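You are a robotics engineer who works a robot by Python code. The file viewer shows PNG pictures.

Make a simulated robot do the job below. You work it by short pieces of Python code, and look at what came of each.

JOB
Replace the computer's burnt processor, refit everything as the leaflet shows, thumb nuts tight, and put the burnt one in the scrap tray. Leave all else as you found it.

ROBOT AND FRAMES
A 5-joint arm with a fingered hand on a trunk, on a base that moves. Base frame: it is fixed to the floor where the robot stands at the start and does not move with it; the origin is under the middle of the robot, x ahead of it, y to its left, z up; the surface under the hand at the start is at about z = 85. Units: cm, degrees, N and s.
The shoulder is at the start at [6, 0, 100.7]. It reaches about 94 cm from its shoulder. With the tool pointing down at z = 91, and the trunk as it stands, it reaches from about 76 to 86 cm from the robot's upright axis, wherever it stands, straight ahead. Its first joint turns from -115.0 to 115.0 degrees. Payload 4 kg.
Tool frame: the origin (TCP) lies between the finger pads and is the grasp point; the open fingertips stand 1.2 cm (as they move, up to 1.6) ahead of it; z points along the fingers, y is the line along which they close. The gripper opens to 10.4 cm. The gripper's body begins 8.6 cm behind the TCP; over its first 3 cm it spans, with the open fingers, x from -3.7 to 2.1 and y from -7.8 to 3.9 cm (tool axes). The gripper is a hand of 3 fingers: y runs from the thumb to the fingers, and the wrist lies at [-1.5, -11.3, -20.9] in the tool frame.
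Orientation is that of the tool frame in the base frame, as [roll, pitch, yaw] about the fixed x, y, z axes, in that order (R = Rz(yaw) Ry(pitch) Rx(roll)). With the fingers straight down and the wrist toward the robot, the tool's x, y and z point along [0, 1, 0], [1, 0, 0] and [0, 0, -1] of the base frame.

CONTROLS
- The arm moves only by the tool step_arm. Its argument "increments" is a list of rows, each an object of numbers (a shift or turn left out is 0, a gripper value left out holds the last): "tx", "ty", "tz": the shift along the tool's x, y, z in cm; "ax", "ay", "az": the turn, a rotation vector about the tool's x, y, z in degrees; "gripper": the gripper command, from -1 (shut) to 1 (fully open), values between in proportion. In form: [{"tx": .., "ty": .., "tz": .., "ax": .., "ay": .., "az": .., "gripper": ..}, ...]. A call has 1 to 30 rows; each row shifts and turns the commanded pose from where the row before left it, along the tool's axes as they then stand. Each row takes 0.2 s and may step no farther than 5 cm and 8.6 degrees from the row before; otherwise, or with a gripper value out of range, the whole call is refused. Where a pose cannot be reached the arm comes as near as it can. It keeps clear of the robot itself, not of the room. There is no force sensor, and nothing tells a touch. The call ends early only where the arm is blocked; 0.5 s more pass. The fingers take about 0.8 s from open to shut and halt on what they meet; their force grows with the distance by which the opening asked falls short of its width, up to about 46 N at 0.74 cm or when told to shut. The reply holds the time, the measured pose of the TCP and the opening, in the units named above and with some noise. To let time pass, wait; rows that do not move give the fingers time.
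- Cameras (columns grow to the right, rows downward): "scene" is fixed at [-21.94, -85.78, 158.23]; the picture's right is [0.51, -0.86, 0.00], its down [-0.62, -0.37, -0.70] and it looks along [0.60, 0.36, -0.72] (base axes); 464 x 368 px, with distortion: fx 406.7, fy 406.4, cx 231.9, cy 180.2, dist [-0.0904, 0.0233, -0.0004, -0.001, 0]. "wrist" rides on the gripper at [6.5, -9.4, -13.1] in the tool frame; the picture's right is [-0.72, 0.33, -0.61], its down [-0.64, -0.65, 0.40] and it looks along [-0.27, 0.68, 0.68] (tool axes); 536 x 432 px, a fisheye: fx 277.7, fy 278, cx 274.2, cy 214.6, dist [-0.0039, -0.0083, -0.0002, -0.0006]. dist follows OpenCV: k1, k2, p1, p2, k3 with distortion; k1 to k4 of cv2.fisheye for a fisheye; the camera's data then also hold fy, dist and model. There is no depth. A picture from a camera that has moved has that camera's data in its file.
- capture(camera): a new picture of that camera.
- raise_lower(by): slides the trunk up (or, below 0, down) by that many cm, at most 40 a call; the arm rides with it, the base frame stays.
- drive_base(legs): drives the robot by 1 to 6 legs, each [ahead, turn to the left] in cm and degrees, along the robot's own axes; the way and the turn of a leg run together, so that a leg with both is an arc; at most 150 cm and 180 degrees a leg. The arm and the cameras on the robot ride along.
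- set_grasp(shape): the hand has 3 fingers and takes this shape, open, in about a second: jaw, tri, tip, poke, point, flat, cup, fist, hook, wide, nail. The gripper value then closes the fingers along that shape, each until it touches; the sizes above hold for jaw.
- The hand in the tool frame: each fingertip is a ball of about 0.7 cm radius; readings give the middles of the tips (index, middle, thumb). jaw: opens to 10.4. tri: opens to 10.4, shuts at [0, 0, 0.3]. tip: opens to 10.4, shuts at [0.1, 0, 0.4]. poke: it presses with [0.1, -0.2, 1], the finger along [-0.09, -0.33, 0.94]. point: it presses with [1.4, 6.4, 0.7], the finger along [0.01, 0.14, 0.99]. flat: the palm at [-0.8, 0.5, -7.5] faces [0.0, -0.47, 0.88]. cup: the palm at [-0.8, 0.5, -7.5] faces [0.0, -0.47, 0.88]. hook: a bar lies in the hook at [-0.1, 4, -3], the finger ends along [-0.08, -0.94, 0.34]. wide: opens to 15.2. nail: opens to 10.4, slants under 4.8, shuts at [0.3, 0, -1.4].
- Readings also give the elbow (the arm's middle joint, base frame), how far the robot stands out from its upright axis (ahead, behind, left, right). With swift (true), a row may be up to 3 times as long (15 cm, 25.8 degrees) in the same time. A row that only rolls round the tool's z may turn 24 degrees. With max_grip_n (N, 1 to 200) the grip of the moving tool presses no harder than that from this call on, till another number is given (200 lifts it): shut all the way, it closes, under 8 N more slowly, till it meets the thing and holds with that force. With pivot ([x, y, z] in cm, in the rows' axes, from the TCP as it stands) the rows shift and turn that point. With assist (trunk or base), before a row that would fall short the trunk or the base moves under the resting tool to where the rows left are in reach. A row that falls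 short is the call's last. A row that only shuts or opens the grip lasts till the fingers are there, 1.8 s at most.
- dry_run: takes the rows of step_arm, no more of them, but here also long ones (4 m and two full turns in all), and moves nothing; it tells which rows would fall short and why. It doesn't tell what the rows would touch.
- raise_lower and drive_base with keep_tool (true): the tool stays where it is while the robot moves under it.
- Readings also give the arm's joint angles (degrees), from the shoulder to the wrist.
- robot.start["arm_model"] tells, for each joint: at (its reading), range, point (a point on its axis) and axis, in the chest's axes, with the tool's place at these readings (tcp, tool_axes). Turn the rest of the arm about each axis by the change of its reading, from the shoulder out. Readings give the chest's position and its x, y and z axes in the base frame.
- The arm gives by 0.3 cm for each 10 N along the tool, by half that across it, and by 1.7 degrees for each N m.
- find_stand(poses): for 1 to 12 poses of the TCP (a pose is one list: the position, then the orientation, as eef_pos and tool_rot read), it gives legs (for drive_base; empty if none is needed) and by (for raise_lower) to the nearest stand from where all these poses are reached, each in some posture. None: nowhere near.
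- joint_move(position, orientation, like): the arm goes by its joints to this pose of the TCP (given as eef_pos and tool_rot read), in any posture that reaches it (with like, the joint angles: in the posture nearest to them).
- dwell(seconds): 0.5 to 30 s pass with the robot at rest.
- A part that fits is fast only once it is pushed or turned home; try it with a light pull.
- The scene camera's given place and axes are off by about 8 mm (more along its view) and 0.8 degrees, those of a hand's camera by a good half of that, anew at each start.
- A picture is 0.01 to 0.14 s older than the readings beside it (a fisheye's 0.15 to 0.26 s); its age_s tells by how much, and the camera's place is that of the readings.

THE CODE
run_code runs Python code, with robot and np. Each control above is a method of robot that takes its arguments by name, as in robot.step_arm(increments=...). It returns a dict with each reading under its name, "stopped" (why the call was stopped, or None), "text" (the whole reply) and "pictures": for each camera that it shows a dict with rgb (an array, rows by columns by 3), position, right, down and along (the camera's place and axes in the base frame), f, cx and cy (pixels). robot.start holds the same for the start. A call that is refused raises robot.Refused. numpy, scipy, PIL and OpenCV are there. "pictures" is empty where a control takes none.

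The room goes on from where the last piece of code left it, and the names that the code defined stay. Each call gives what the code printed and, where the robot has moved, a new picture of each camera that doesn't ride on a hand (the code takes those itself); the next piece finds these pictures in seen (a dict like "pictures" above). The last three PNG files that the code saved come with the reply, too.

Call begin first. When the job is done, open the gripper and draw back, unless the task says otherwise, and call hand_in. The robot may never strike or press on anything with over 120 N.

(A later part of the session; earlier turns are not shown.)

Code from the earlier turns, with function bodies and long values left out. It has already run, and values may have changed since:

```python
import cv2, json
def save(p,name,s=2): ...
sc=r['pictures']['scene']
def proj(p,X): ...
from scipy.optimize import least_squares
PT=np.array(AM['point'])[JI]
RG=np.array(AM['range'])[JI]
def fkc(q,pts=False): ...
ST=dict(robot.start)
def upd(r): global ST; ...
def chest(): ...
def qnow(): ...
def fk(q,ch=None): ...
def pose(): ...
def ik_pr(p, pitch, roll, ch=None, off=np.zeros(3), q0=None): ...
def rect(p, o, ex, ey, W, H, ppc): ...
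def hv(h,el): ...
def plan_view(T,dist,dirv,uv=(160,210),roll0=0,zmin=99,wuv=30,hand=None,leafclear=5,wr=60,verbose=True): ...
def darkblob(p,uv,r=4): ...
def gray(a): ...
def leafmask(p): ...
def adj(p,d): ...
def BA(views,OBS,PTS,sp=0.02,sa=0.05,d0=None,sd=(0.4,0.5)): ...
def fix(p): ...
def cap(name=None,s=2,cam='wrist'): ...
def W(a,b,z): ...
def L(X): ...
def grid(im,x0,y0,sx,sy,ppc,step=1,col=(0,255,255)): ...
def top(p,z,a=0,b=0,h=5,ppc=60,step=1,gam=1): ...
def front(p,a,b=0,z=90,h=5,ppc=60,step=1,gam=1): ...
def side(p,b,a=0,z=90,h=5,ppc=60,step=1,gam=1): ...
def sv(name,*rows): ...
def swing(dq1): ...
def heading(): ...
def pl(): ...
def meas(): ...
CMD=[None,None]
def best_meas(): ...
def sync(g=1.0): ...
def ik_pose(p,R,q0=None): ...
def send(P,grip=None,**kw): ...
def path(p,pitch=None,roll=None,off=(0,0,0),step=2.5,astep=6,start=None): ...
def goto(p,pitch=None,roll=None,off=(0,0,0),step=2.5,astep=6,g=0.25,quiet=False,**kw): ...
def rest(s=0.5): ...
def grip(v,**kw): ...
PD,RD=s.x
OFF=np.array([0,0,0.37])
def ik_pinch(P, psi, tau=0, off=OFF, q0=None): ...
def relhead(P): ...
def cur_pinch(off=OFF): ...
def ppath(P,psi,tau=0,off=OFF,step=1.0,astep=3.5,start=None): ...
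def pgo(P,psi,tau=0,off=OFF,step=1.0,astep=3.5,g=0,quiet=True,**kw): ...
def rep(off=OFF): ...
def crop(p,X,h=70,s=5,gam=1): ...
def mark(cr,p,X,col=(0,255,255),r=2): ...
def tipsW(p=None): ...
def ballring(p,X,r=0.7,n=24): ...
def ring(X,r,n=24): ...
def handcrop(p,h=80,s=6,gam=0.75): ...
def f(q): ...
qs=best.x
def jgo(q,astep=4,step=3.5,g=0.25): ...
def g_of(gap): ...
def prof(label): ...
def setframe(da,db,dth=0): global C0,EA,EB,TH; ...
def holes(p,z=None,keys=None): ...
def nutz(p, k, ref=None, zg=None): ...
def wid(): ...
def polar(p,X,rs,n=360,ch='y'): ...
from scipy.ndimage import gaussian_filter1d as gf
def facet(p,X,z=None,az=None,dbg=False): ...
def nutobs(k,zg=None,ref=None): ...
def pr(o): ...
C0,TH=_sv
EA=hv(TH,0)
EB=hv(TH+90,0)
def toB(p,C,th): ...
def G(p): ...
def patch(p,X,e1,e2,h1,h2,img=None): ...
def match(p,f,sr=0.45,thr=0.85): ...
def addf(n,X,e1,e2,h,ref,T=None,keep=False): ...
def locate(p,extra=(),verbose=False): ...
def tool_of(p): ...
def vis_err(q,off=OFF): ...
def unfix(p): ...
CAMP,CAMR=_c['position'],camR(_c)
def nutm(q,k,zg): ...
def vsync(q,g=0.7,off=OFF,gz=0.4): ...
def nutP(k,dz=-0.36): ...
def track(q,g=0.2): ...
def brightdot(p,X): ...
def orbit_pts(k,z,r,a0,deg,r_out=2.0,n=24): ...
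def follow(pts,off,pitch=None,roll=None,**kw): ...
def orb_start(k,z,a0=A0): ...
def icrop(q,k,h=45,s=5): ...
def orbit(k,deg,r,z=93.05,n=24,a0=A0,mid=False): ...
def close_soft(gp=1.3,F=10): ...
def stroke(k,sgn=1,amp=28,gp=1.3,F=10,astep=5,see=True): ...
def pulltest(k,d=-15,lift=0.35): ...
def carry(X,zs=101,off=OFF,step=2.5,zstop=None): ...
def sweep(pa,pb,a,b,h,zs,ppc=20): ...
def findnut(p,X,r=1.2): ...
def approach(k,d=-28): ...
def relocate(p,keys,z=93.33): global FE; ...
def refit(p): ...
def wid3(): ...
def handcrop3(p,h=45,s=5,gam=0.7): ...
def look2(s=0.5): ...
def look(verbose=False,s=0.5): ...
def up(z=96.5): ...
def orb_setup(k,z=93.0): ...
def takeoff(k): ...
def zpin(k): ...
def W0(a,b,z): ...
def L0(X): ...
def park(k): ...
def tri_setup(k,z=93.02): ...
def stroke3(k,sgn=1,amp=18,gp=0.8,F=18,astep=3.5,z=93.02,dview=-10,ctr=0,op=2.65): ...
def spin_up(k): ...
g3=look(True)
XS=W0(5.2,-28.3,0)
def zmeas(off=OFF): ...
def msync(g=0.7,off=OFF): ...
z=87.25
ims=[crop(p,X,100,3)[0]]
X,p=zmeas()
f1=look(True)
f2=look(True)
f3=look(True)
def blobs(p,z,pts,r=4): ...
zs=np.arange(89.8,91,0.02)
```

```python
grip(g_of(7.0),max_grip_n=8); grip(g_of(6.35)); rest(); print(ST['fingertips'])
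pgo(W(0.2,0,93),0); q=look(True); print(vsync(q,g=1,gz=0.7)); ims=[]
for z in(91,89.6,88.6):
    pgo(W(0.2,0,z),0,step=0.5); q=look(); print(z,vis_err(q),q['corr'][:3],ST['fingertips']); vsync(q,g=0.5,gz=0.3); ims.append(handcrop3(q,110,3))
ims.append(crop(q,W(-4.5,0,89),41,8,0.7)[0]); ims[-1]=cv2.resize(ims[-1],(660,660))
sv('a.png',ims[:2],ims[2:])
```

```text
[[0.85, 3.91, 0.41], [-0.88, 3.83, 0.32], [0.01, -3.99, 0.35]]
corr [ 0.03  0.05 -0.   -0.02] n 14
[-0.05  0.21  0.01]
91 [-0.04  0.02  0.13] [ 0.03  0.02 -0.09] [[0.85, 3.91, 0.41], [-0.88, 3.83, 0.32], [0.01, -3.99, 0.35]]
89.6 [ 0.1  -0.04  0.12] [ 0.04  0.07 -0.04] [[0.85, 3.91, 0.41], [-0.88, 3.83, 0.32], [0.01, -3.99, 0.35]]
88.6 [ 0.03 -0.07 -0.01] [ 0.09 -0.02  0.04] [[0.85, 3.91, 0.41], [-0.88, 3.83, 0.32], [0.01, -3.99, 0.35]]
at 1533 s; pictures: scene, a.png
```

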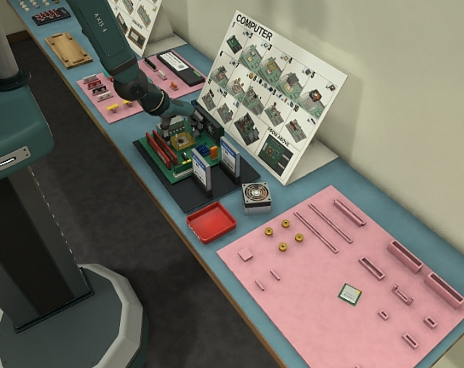

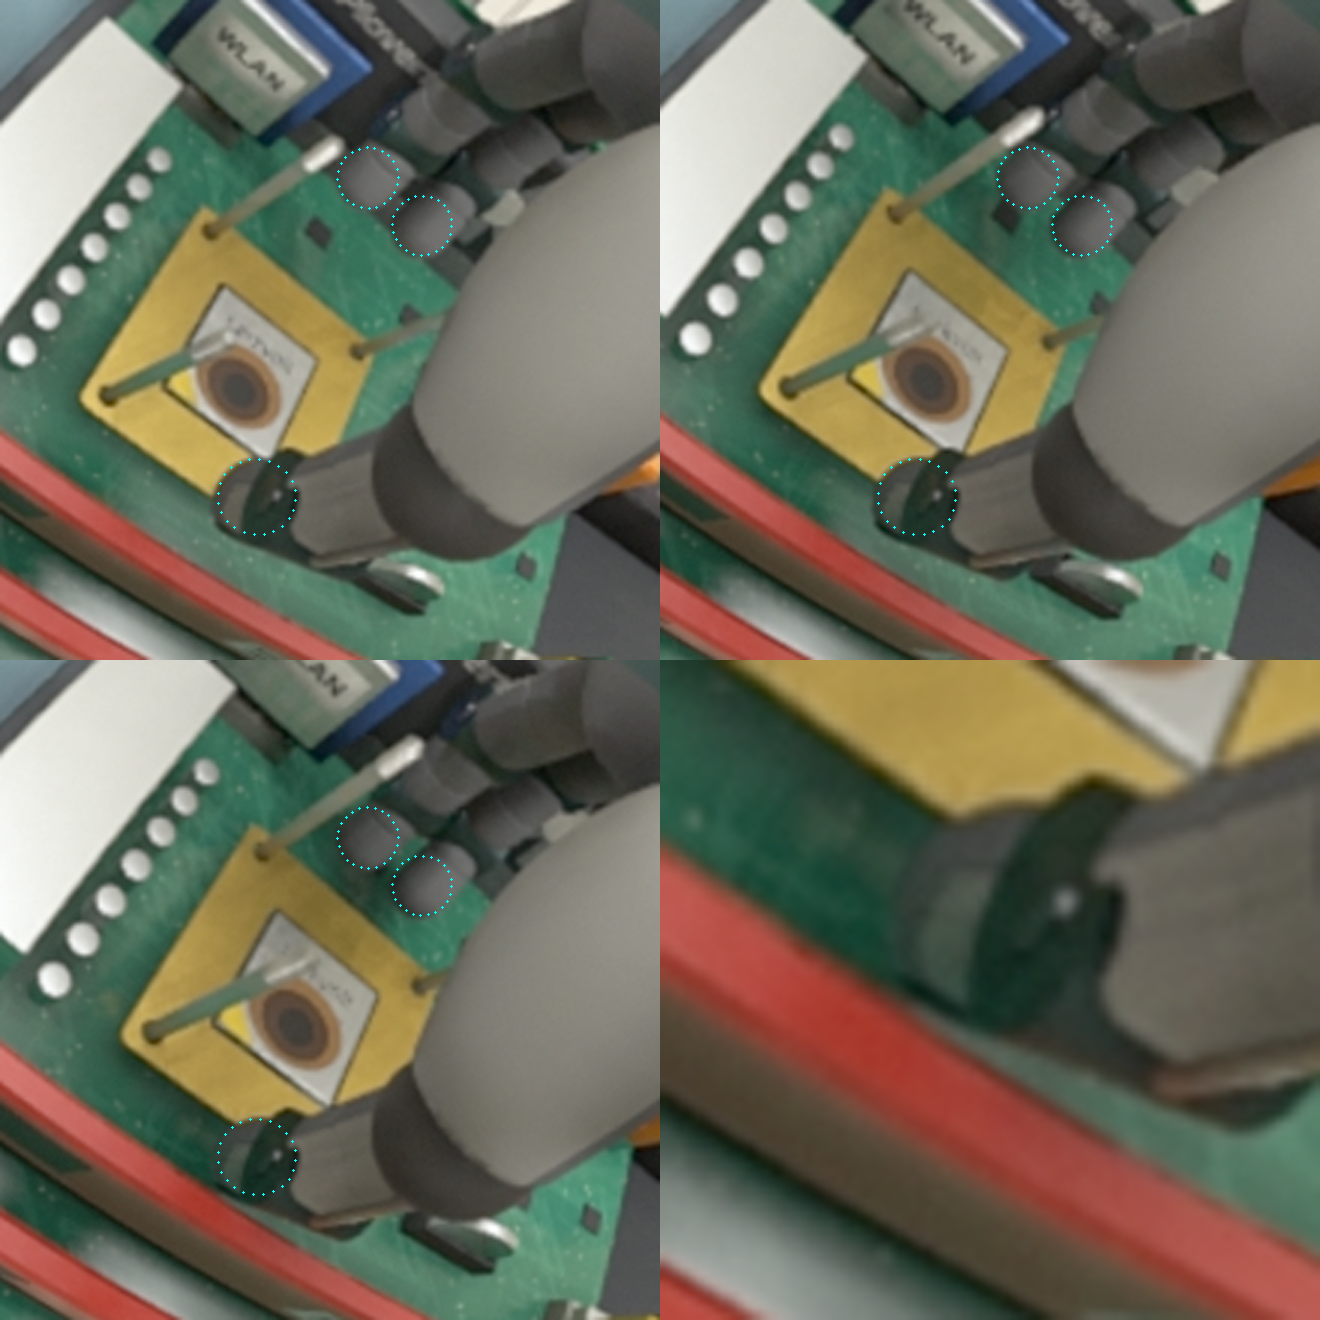

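```python
ims=[]
pgo(W(0.08,0,87.75),0,step=0.25); q=look(); print(vis_err(q),ST['fingertips']); ims.append(handcrop3(q,110,3))
grip(g_of(5.4),max_grip_n=7); q=look(); print(vis_err(q),ST['fingertips'],wid3()); ims.append(handcrop3(q,110,3)); fr0=q
pgo(W(0.08,0,88.4),0,step=0.15); q=look(); print(vis_err(q),ST['fingertips'],wid3()); ims.append(handcrop3(q,110,3))
ims.append(cv2.resize(top(q,88.28,h=4,ppc=85,step=0.5),(660,660)))
sv('a.png',ims[:2],ims[2:])
```

```text
[ 0.05 -0.08  0.09] [[0.85, 3.91, 0.41], [-0.88, 3.83, 0.32], [-0.01, -3.76, 0.32]]
[-0.11 -0.06  0.12] [[0.76, 3.61, 0.44], [-0.88, 3.57, 0.42], [-0.03, -3.45, 0.33]] 5.64
[-0.01  0.02 -0.03] [[0.98, 3.47, 0.41], [-0.86, 3.34, 0.4], [0.03, -3.51, 0.28]] 5.52
at 1538 s; pictures: scene, a.png
```

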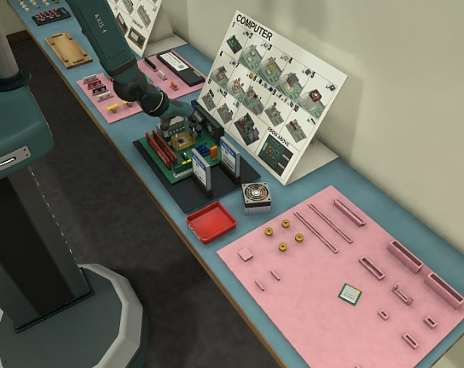

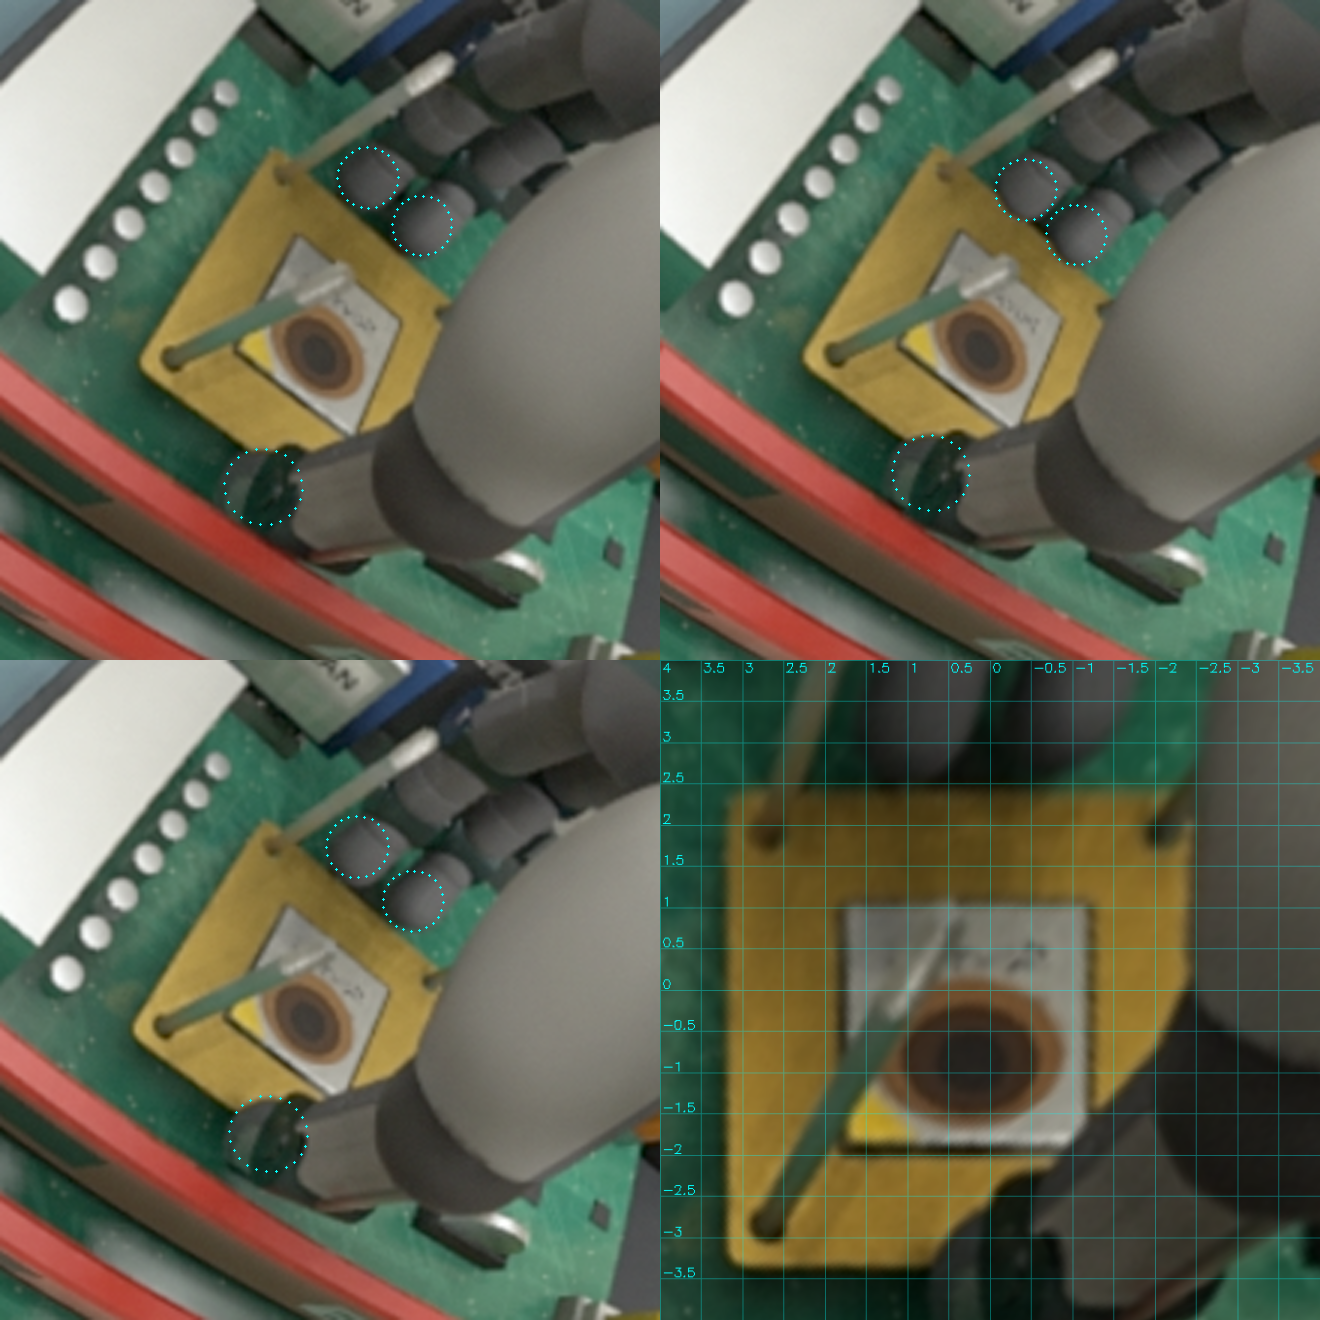

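```python
def frame_z(q,zg=87.63):
    # height of the frame from its left and near edges (meaningful while it is on the studs)
    def edge(im,axis):
        y=(np.minimum(im[...,0],im[...,1]).astype(float)-im[...,2]).mean(axis); return y
    A=rect(q,W(3.9,2.0,zg),-EB,-EA,0.5,1.8,100).astype(float); y=(A[...,0]-0.3*A[...,2]).mean(1); g=np.gradient(gf(y,3)); af=3.9-(g.argmax()+.5)/100
    c=L(q['position']); return round(float(zg+(af-3.0)*(c[2]-zg)/(af-c[0])),2)
grip(g_of(6.35),max_grip_n=8); print(frame_z(q))
pgo(W(0.12,0,87.55),0,step=0.2); q=look(); print('down',vis_err(q),ST['fingertips'],frame_z(q)); ims=[handcrop3(q,90,3)]
pgo(W(0.03,0,87.55),0)
grip(g_of(5.4),max_grip_n=8); q=look(); print('shut',vis_err(q),ST['fingertips'],wid3(),frame_z(q)); ims.append(handcrop3(q,90,3))
for z in(87.75,87.95,88.15,88.5):
    pgo(W(0.03,0,z),0,step=0.2); q=look(); print(z,vis_err(q),ST['fingertips'],wid3(),frame_z(q)); ims.append(handcrop3(q,90,3))
sv('a.png',ims[:3],ims[3:])
```

```text
87.61
down [0.07 0.09 0.25] [[0.82, 3.83, 0.48], [-0.91, 3.86, 0.4], [-0.17, -3.92, 0.34]] 87.67
shut [0.01 0.04 0.27] [[0.88, 3.57, 0.36], [-0.82, 3.56, 0.44], [0.03, -3.45, 0.34]] 5.62 87.68
87.75 [ 0.   -0.03  0.1 ] [[0.88, 3.57, 0.36], [-0.82, 3.56, 0.44], [0.03, -3.45, 0.34]] 5.62 87.65
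87.95 [-0.01  0.03  0.11] [[0.81, 3.45, 0.32], [-0.9, 3.4, 0.25], [0.01, -3.41, 0.25]] 5.44 87.62
88.15 [-0.04 -0.01  0.01] [[0.89, 3.51, 0.4], [-0.82, 3.39, 0.35], [0.03, -3.51, 0.27]] 5.56 87.61
88.5 [-0.03 -0.04 -0.  ] [[0.92, 3.44, 0.35], [-0.86, 3.37, 0.46], [0.03, -3.51, 0.27]] 5.52 87.59
at 1547 s; pictures: scene, a.png
```

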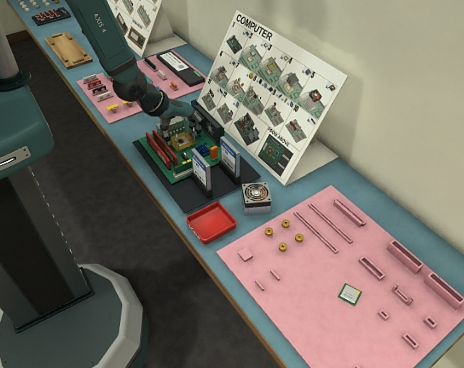

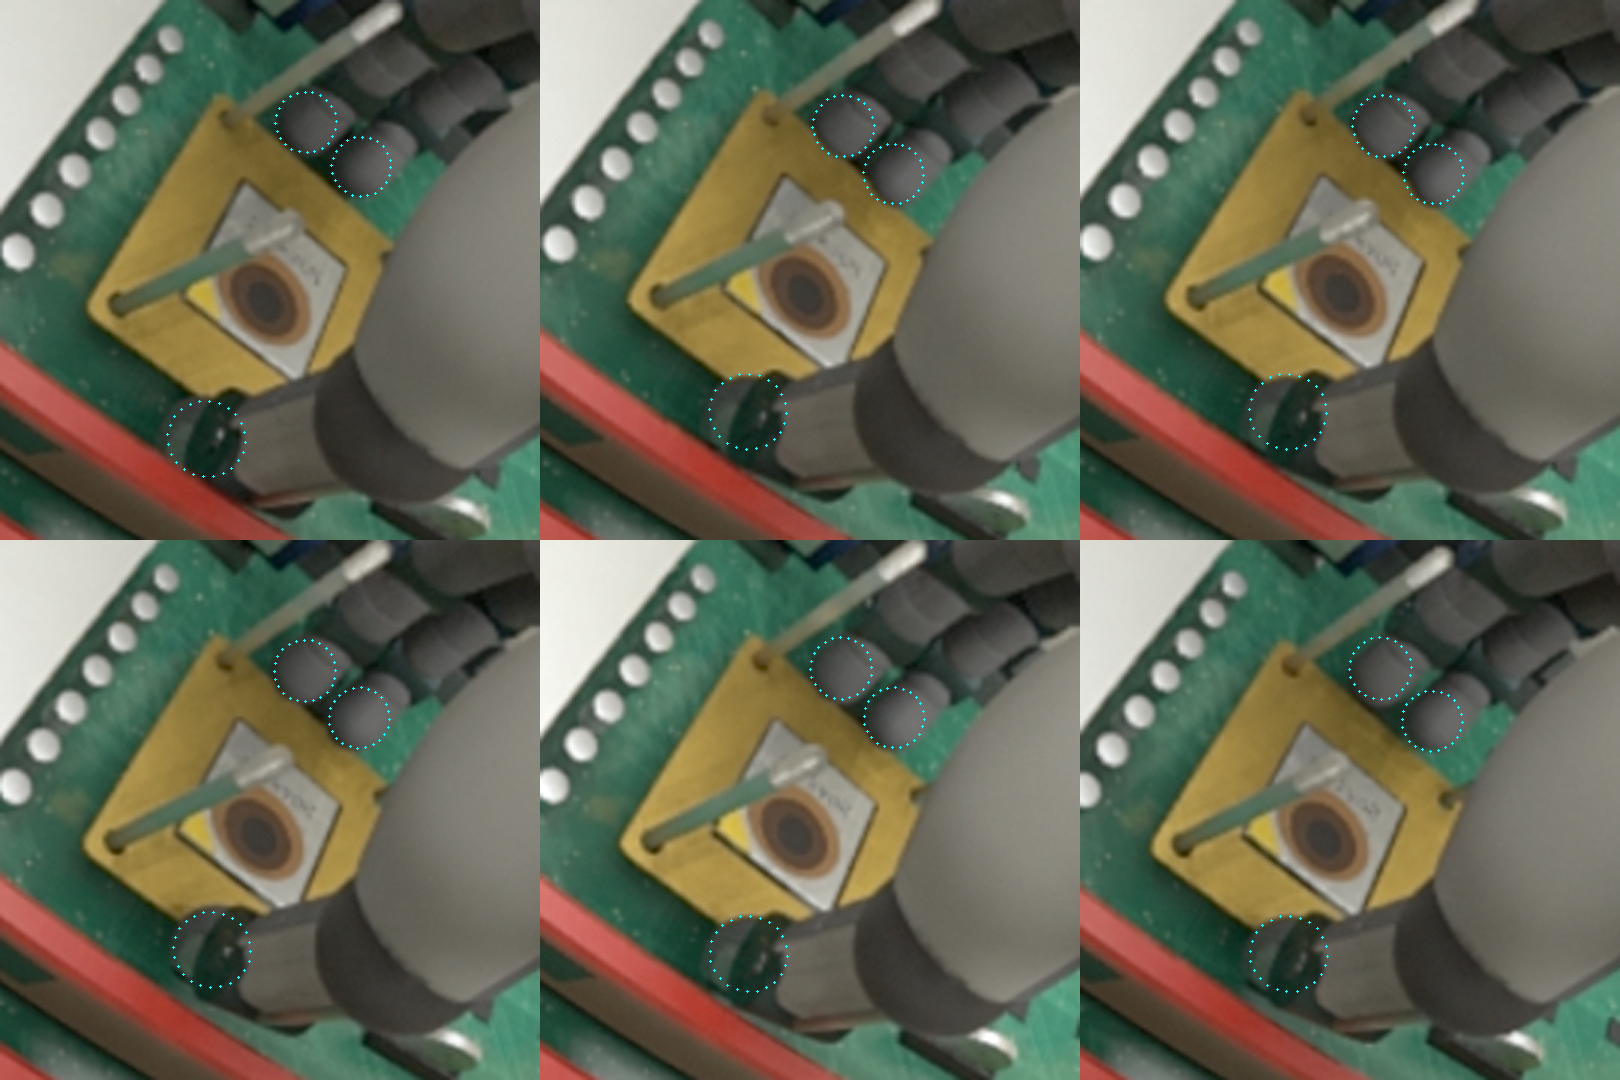

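```python
grip(g_of(6.35),max_grip_n=8)
pgo(W(0.12,0,87.55),0,step=0.25); pgo(W(0.03,0,87.55),0)
grip(g_of(4.8),max_grip_n=12); q=look(); print('shut',vis_err(q),ST['fingertips'],wid3(),frame_z(q)); ims=[handcrop3(q,90,3)]
for z in(87.95,88.5):
    pgo(W(0.03,0,z),0,step=0.3); q=look(); print(z,vis_err(q),ST['fingertips'],wid3(),frame_z(q)); ims.append(handcrop3(q,90,3))
sv('a.png',ims)
```

```text
shut [0.1  0.02 0.22] [[0.77, 3.41, 0.35], [-0.97, 3.43, 0.29], [-0.05, -3.51, 0.25]] 5.53 87.61
87.95 [ 0.12 -0.05  0.26] [[0.85, 2.75, 0.33], [-0.77, 2.99, 0.39], [-0.06, -2.86, 0.31]] 4.33 87.59
88.5 [ 0.04 -0.04 -0.01] [[0.89, 3.05, 0.41], [-0.76, 3.14, 0.31], [0.04, -3.12, 0.3]] 4.81 87.61
at 1553 s; pictures: scene, a.png
```

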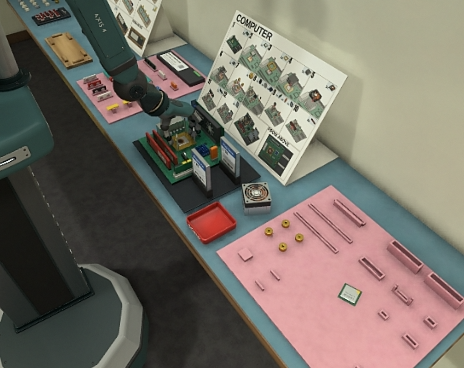

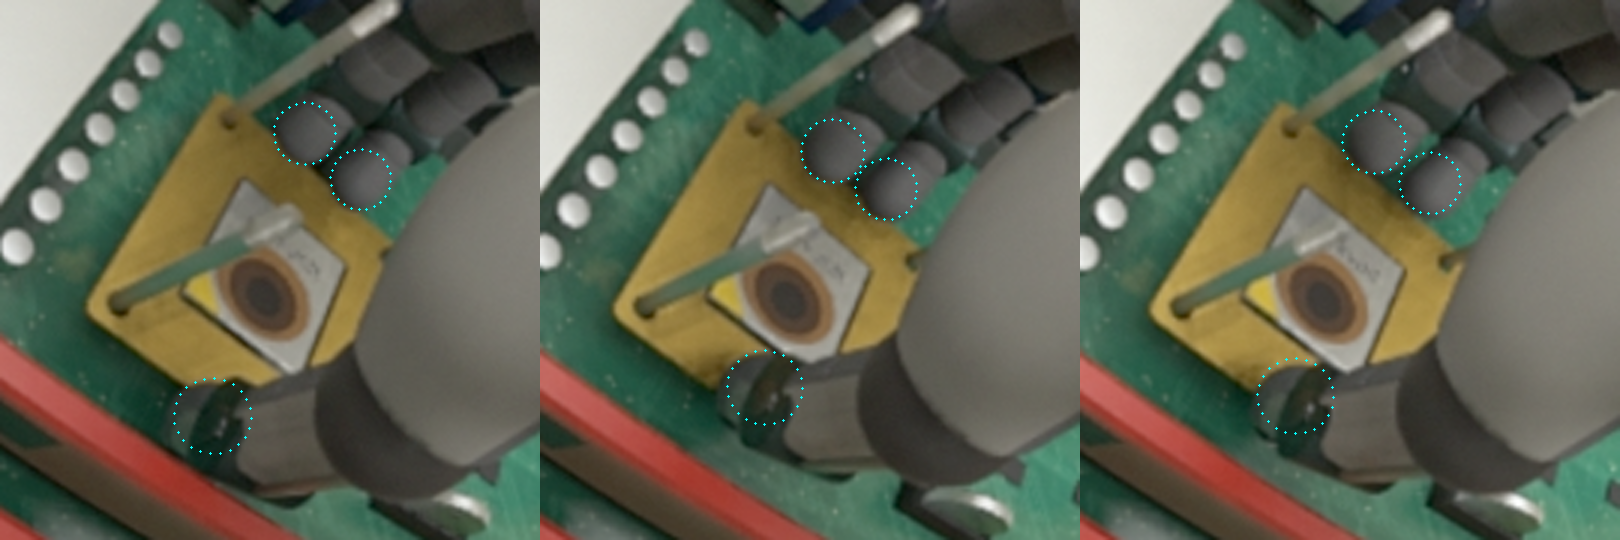

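```python
grip(g_of(6.35),max_grip_n=8); pgo(W(0.15,0,96.5),0,step=0.8)
for sh in('tip','jaw','wide','nail'):
    pgo(W(0,0,99),0); upd(robot.set_grasp(shape=sh)); rest(1.0); full=15.2 if sh=='wide' else 10.4
    print(sh)
    for gp in(7.4,6.8,6.3,5.8,5.3):
        grip(gp/full*2-1); rest(); print('  ',gp,ST['finger_gap'],ST['fingertips'])
        if gp==5.8: globals()['h_'+sh]=handcrop3(cap(),100,3)
sv('a.png',[h_tip,h_jaw],[h_wide,h_nail])
```

```text
tip
   7.4 7.79 [[0.02, 4.35, 0.36], [-0.85, -0.33, -4.67], [0.0, -4.54, 0.37]]
   6.8 6.78 [[-0.02, 4.16, 0.36], [-0.96, -0.31, -4.68], [0.03, -4.2, 0.33]]
   6.3 6.37 [[0.1, 3.92, 0.47], [-1.0, -0.35, -4.67], [0.01, -4.06, 0.36]]
   5.8 5.71 [[0.03, 3.54, 0.44], [-0.9, -0.33, -4.65], [-0.01, -3.69, 0.34]]
   5.3 5.3 [[0.0, 3.36, 0.4], [-0.86, -0.3, -4.71], [0.04, -3.44, 0.29]]
jaw
   7.4 7.51 [[0.58, 4.4, 0.32], [-1.11, 4.44, 0.38], [0.04, -4.4, 0.34]]
   6.8 7.01 [[0.56, 4.13, 0.37], [-1.06, 4.09, 0.44], [-0.02, -4.21, 0.28]]
   6.3 6.32 [[0.53, 3.9, 0.41], [-1.04, 3.88, 0.4], [-0.05, -3.86, 0.31]]
   5.8 5.78 [[0.57, 3.58, 0.36], [-1.1, 3.65, 0.43], [-0.01, -3.66, 0.22]]
   5.3 5.29 [[0.61, 3.46, 0.37], [-1.11, 3.34, 0.42], [0.07, -3.36, 0.3]]
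wide
   7.4 7.3 [[0.66, 4.41, 0.41], [-1.03, 4.43, 0.38], [0.03, -4.44, 0.3]]
   6.8 6.69 [[0.61, 4.12, 0.47], [-1.13, 4.07, 0.42], [0.0, -4.12, 0.26]]
   6.3 6.21 [[0.63, 3.77, 0.37], [-1.09, 3.9, 0.41], [0.02, -3.88, 0.28]]
   5.8 5.8 [[0.59, 3.6, 0.44], [-1.11, 3.57, 0.4], [0.06, -3.69, 0.32]]
   5.3 5.3 [[0.62, 3.33, 0.41], [-1.1, 3.36, 0.48], [0.02, -3.46, 0.26]]
nail
   7.4 7.29 [[-0.07, 4.39, 0.42], [-0.91, -0.46, -4.71], [-0.05, -4.47, 0.27]]
   6.8 6.9 [[0.02, 4.07, 0.15], [-0.92, -0.46, -4.77], [0.0, -4.26, 0.09]]
   6.3 6.27 [[0.03, 3.93, -0.32], [-0.87, -0.4, -4.71], [0.02, -3.92, -0.43]]
   5.8 5.74 [[0.02, 3.59, -0.64], [-0.87, -0.4, -4.71], [-0.05, -3.73, -0.81]]
   5.3 5.3 [[0.06, 3.39, -1.04], [-0.87, -0.4, -4.71], [-0.02, -3.5, -1.15]]
at 1597 s; pictures: scene, a.png
```

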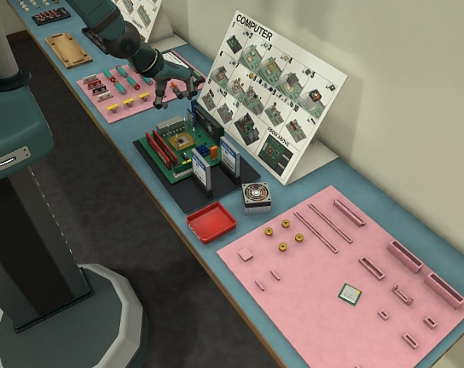

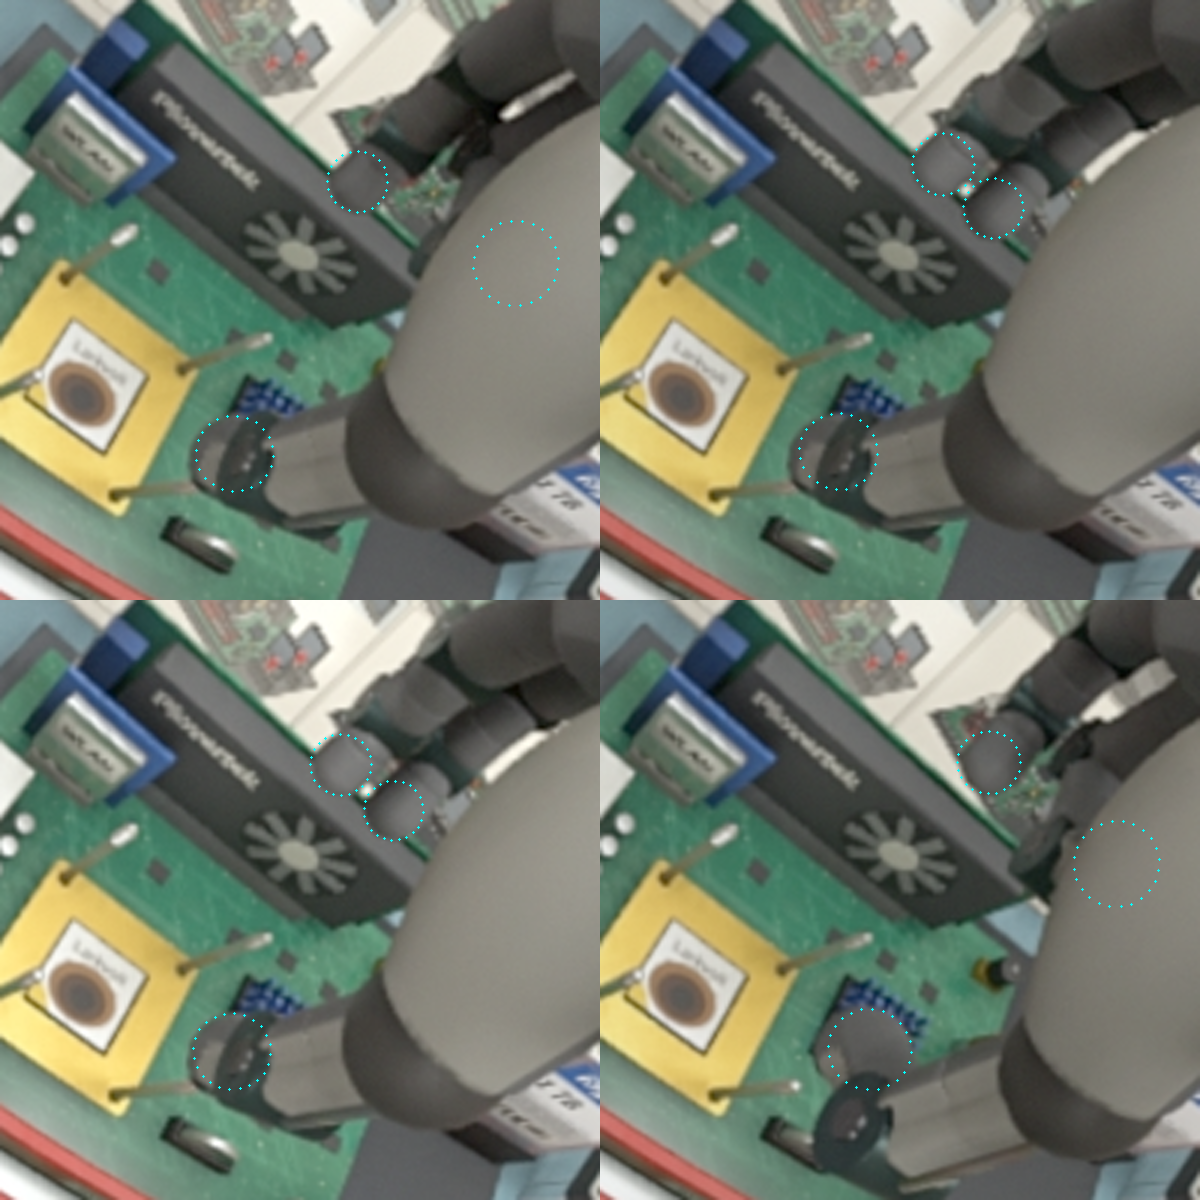

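```python
upd(robot.set_grasp(shape='tip')); grip(g_of(7.0),max_grip_n=8); grip(g_of(6.35))
pgo(W(0.2,0,92),0); q=look(True); print(vsync(q,g=1,gz=0.7))
pgo(W(0.2,0,88.6),0,step=0.6); q=look(); print(vsync(q,g=0.7,gz=0.5))
for z in(87.75,87.55,87.4):
    pgo(W(0.12,0,z),0,step=0.3); q=look(); e=vis_err(q); print(z,'->',round(z+e[2],2),e,ST['fingertips'])
pgo(W(0.03,0,87.45),0)
grip(g_of(5.2),max_grip_n=4); ft=ST['fingertips']; print(ft,wid())
pgo(W(0.03,0,88.6),0,step=0.6); q=look(); print(vis_err(q),ST['fingertips'],wid(),frame_z(q))
sv('a.png',handcrop(q,90,5)[0])
```

```text
corr [-0.08  0.03  0.    0.  ] n 15
[-0.12  0.07 -0.02]
[ 0.13 -0.04  0.15]
87.75 -> 87.81 [0.02 0.01 0.06] [[-0.03, 3.86, 0.42], [-0.91, -0.3, -4.7], [0.04, -3.83, 0.29]]
87.55 -> 87.79 [0.09 0.07 0.24] [[0.01, 3.8, 0.45], [-0.91, -0.3, -4.7], [0.02, -3.95, 0.23]]
87.4 -> 87.75 [0.19 0.15 0.35] [[0.06, 3.89, 0.37], [-0.91, -0.3, -4.7], [-0.19, -3.86, 0.16]]
[[0.02, 3.77, 0.36], [-0.9, -0.44, -4.92], [0.07, -3.44, 0.27]] 5.81
[0.07 0.08 0.11] [[0.01, 3.25, 0.41], [-0.86, -0.37, -4.79], [-0.04, -3.35, 0.26]] 5.2 87.6
at 1612 s; pictures: scene, a.png
```

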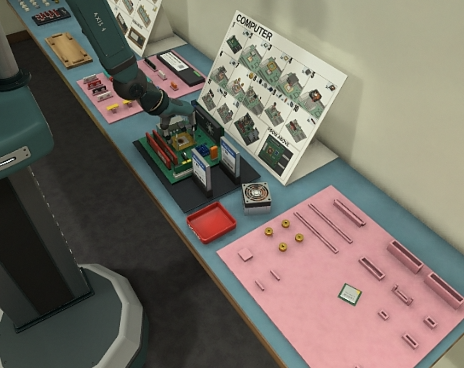

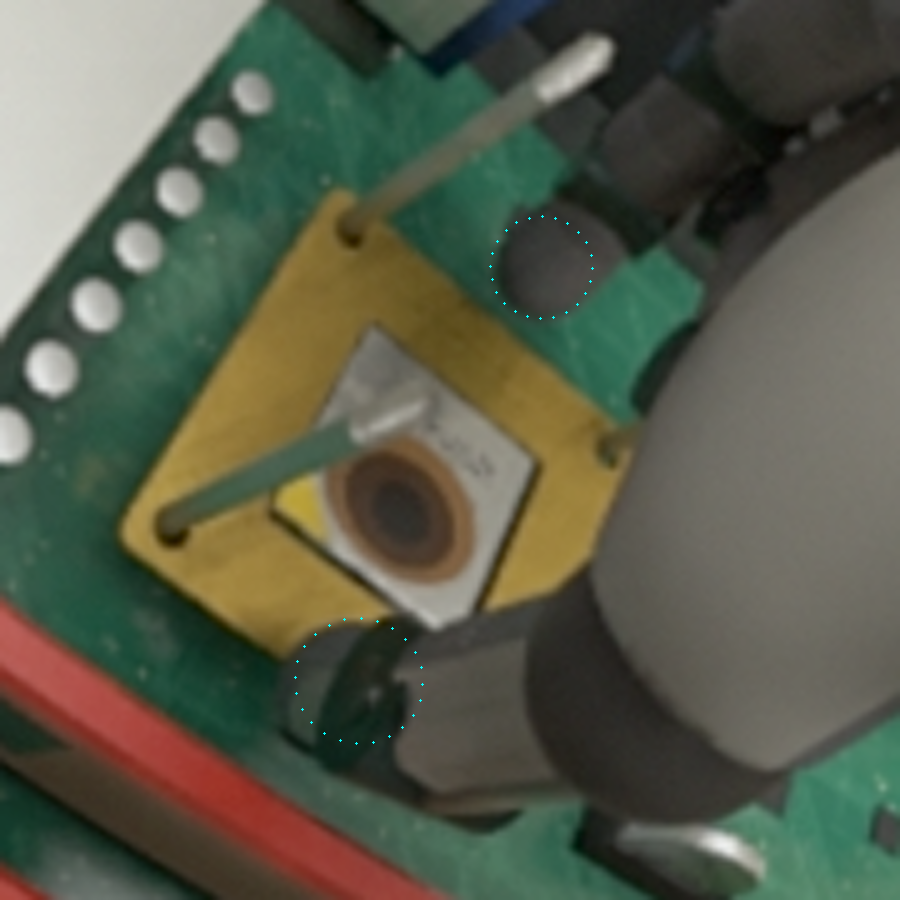

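```python
grip(g_of(6.35),max_grip_n=8); pgo(W(0.15,0,96.5),0,step=0.8)
goto(W(-10,-5,115),PD,RD,quiet=True); goto(W(-20,-35,128),PD-15,RD,quiet=True)
def f(q):
    p,R=fk(q); X=p+R@[0,0,-2]; d=X-sc['position']; D=np.linalg.norm(d); d/=D
    return np.r_[(D-14),(proj(sc,X)[0]-[232,184])/20,np.cross(R[:,0],d)*15,q[4]/100]
s=least_squares(f,qs,bounds=(RG[:,0]+3,RG[:,1]-3)); qs2=s.x; print(s.cost,qs2,fk(qs2)[0])
jgo(qs); jgo(qs2); upd(robot.set_grasp(shape='nail')); rest(1)
def prof2(label,oy=0,oz=0):
    rest(0.6); p=cap(cam='scene'); a,R=pose(); ppc=58
    im=rect(p,a+R@[0,-7+oy,-5.5+oz],R[:,1],R[:,2],14,7,ppc); im=grid(im,-7,-5.5,1,1,ppc)
    for t in(ST['fingertips'][0],ST['fingertips'][2]): cv2.circle(im,(int((t[1]+7)*ppc),int((t[2]+5.5)*ppc)),int(0.7*ppc),(255,0,0),1)
    cv2.putText(im,label,(350,30),0,0.7,(255,255,0),2); print(label,ST['finger_gap'],ST['fingertips']); return im,p
PR={}
for gp in(6.2,5.7,5.2,4.6,3.6,1.8):
    grip(g_of(gp)); im,p=prof2('nail %.1f'%gp,-0.55,0.2); PR[gp]=(im,p,ST['fingertips'],pose())
I=[v[0] for v in PR.values()]; sv('a.png',I[:2],I[2:4],I[4:]); save(p,'b.png',3)
```

```text
0.16466000300546493 [-17.56  32.76  42.46  45.75 -57.32] [-14.76 -81.73 146.74]
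nail 6.2 6.21 [[-0.05, 3.79, -0.31], [-0.89, -0.34, -4.68], [-0.04, -3.93, -0.5]]
nail 5.7 5.68 [[-0.02, 3.5, -0.68], [-0.93, -0.44, -4.71], [-0.03, -3.64, -0.83]]
nail 5.2 5.23 [[0.0, 3.29, -1.19], [-0.93, -0.44, -4.71], [-0.01, -3.39, -1.18]]
nail 4.6 4.38 [[0.13, 3.01, -1.25], [-0.92, -0.39, -4.63], [0.05, -3.04, -1.39]]
nail 3.6 3.7 [[0.18, 2.5, -1.49], [-0.92, -0.39, -4.63], [0.12, -2.66, -1.47]]
nail 1.8 1.76 [[0.35, 1.53, -1.29], [-0.86, -0.39, -4.69], [0.14, -1.76, -1.47]]
at 1644 s; pictures: scene, a.png, b.png
```

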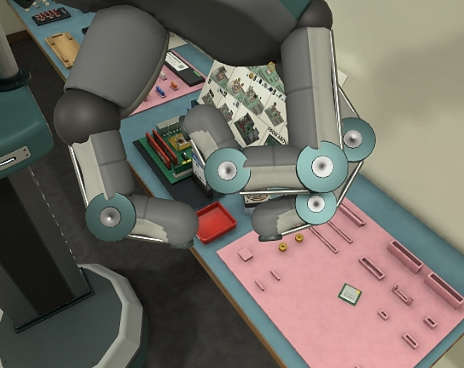

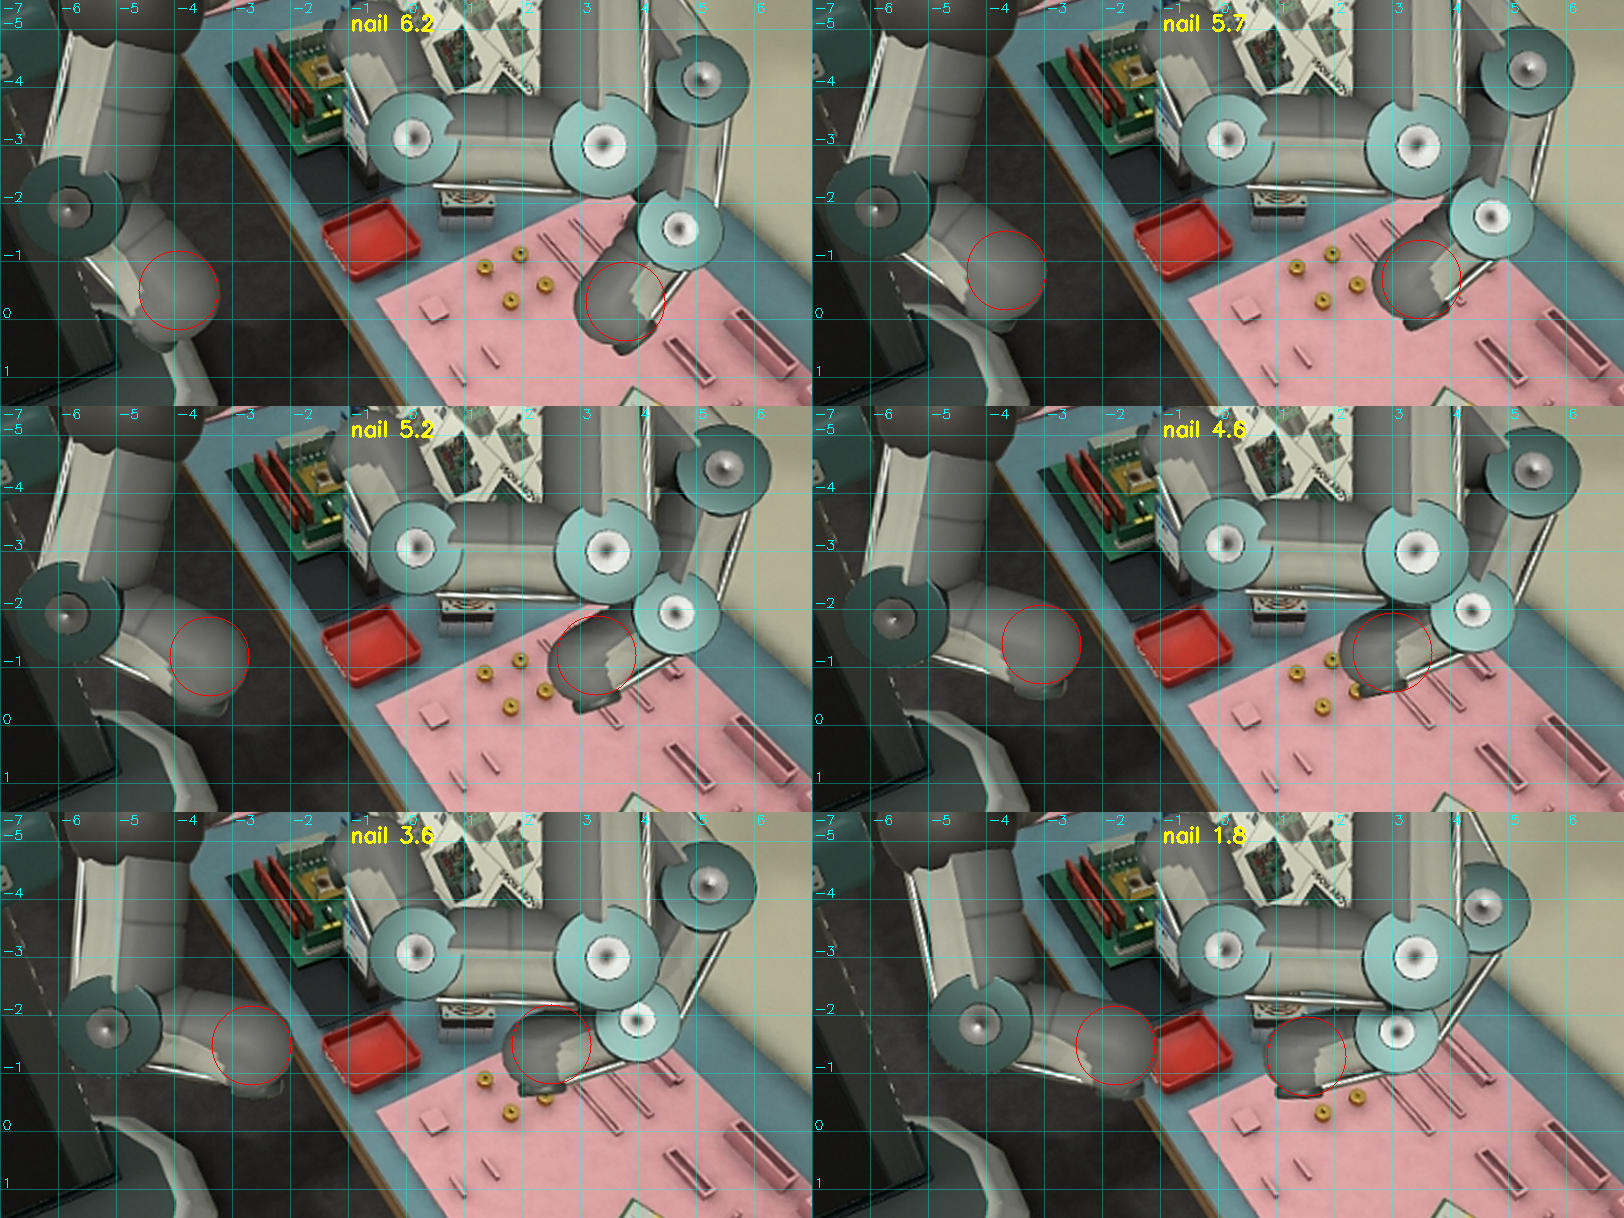

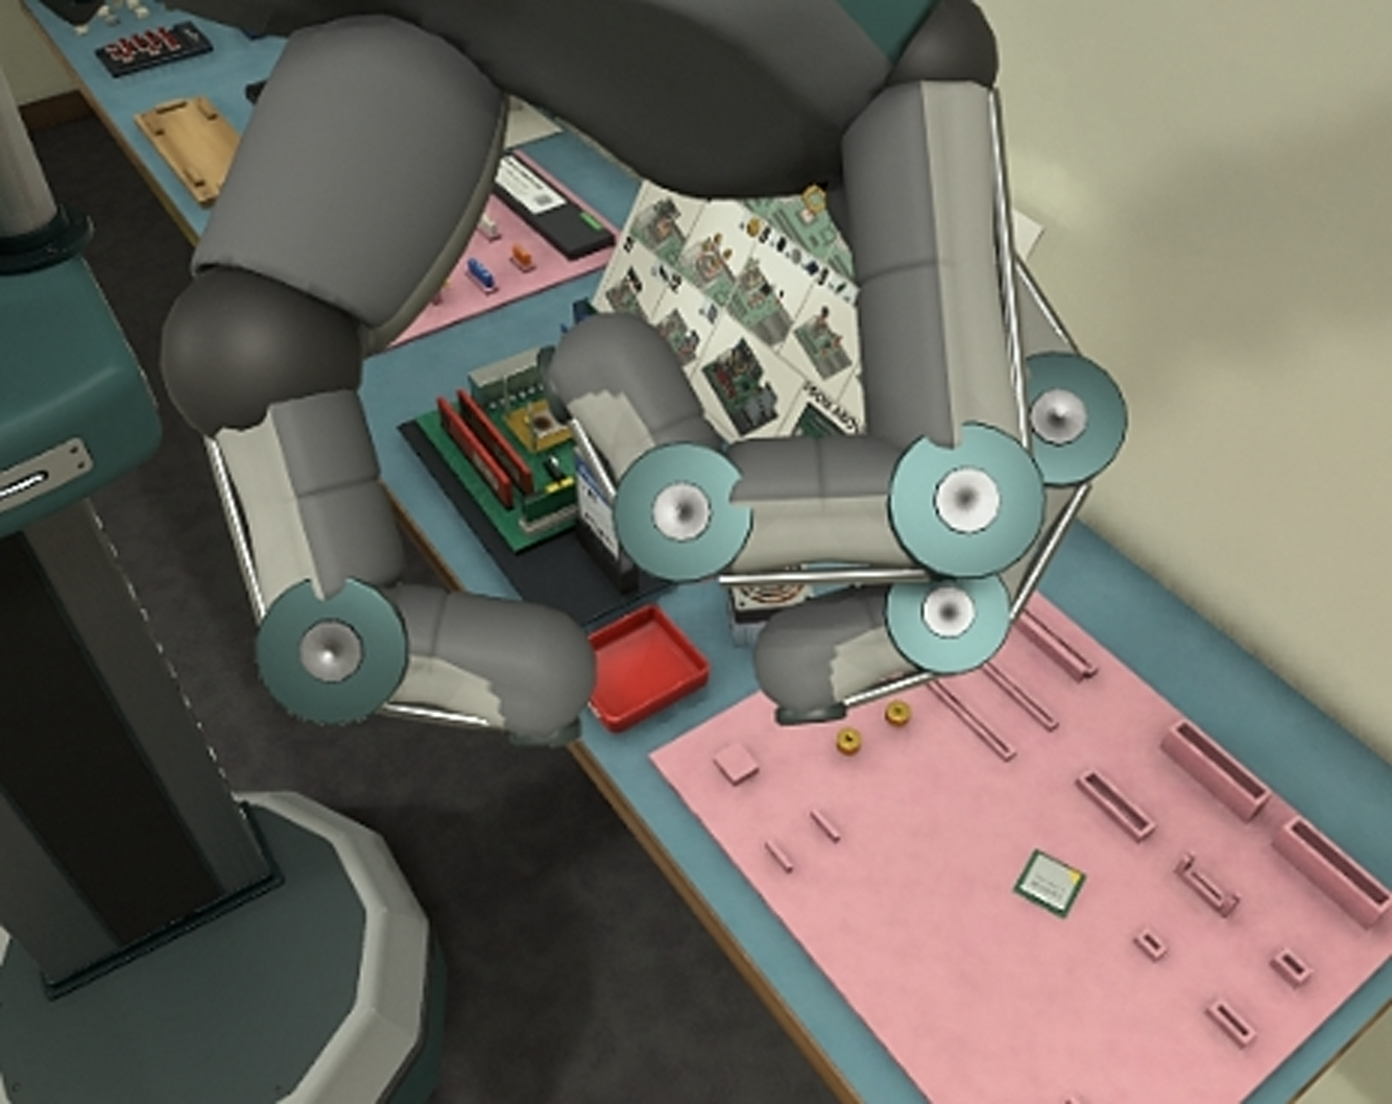

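```python
jgo(qs); q,_=ik_pr(W(-20,-35,128),PD-15,RD); jgo(q); goto(W(-8,-8,114),PD,RD,quiet=True)
def ik_dir(P,yv,off,q0,ch=None):
    ch=ch or chest()
    def f(q):
        a,R=fk(q,ch); return np.r_[a+R@off-P,10*(R[:,1]-yv)]
    s=least_squares(f,np.array(q0,float),xtol=1e-10,ftol=1e-10); return s.x,np.linalg.norm(s.fun)
c,C=chest(); print('shoulder',L(c+C@PT[1]),heading())
for d in(-12,-10,0,4,5,6,7):
    ch=(c+C[:,0]*d,C)
    for r0 in(170,):
        q,e=ik_dir(W(0,0,87.2),-EA,np.zeros(3),[-90,65,60,92,r0],ch); p,R=fk(q,ch)
        print(d,q,round(q[1:4].sum(),1),'lean',np.degrees(np.arcsin(R[:,2]@EB)).round(1),'wrist',L(ch[0]+C@fkc(q,True)[2][3]),'cam',L(p+R@CAMP))
```

```text
shoulder [-51.     0.03 122.39] -115.79886382158627
-12 [-76.95  75.83  52.38  89.87 163.99] 218.1 lean 9.8 wrist [ 11.34  -2.07 108.07] cam [ 9.08 -8.05 98.83]
-10 [-79.31  74.58  54.92  88.2  166.99] 217.7 lean 7.9 wrist [ 11.34  -1.38 108.13] cam [ 9.08 -7.67 99.09]
0 [-91.5   72.58  59.32  85.1  182.29] 217.0 lean -1.4 wrist [ 11.34   2.02 108.08] cam [  9.08  -5.65 100.17]
4 [-96.39  73.53  57.62  86.13 188.42] 217.3 lean -5.1 wrist [ 11.34   3.36 107.9 ] cam [  9.08  -4.8  100.51]
5 [-97.59  73.93  56.88  86.6  189.94] 217.4 lean -6.0 wrist [ 11.34   3.7  107.85] cam [  9.08  -4.58 100.58]
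6 [-98.8   74.39  56.    87.15 191.45] 217.5 lean -7.0 wrist [ 11.34   4.03 107.78] cam [  9.08  -4.36 100.66]
7 [-99.99  74.93  54.97  87.79 192.96] 217.7 lean -7.9 wrist [ 11.34   4.37 107.72] cam [  9.08  -4.14 100.73]
at 1657 s; pictures: scene
```

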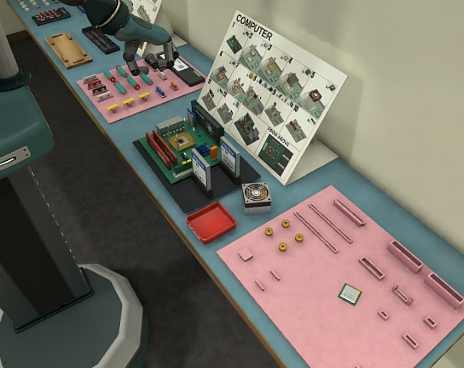

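```python
def drive(legs):
    r=upd(robot.drive_base(legs=[[float(a),float(b)] for a,b in legs])); 
    if r['stopped']: print('DRIVE STOPPED',r['stopped']); print(r['text'])
    rest(); sync(); c,C=chest(); print('shoulder',L(c+C@PT[1]),'heading',round(heading()-TH,2)); return r
drive([[-8.2,0]])
goto(W(-5,0,108),PD,RD,quiet=True)
qf,e=ik_dir(W(0,0,100),-EA,np.zeros(3),[-82,55,60,100,170]); print(qf,e)
goto(W(-5,0,106),180,85,astep=8,quiet=True); goto(W(-2,0,102),qf[1:4].sum(),min(qf[4],170),astep=8); rest(); msync()
grip(g_of(7.0),max_grip_n=6); grip(g_of(6.0)); rest(); print(ST['fingertips'])
p=cap('a.png'); q=locate(p,verbose=True)
```

```text
shoulder [-51.01   8.26 122.49] heading -89.89
[-81.63  59.03  63.24  95.16 169.64] 0.0002796742436722745
at [ -2.16  -0.05 102.24] err [-0.16 -0.05  0.24] rerr [0.   0.07 0.04] q [-81.3  53.1  70.8  93.5 169.7] gap 1.76
[[0.08, 3.65, -0.48], [-0.86, -0.39, -4.69], [0.02, -3.82, -0.6]]
corr [-0.21  0.01 -0.   -0.    0.02  0.1 ] n 13 / 13 rms 0.22
at 1670 s; pictures: scene, a.png
```

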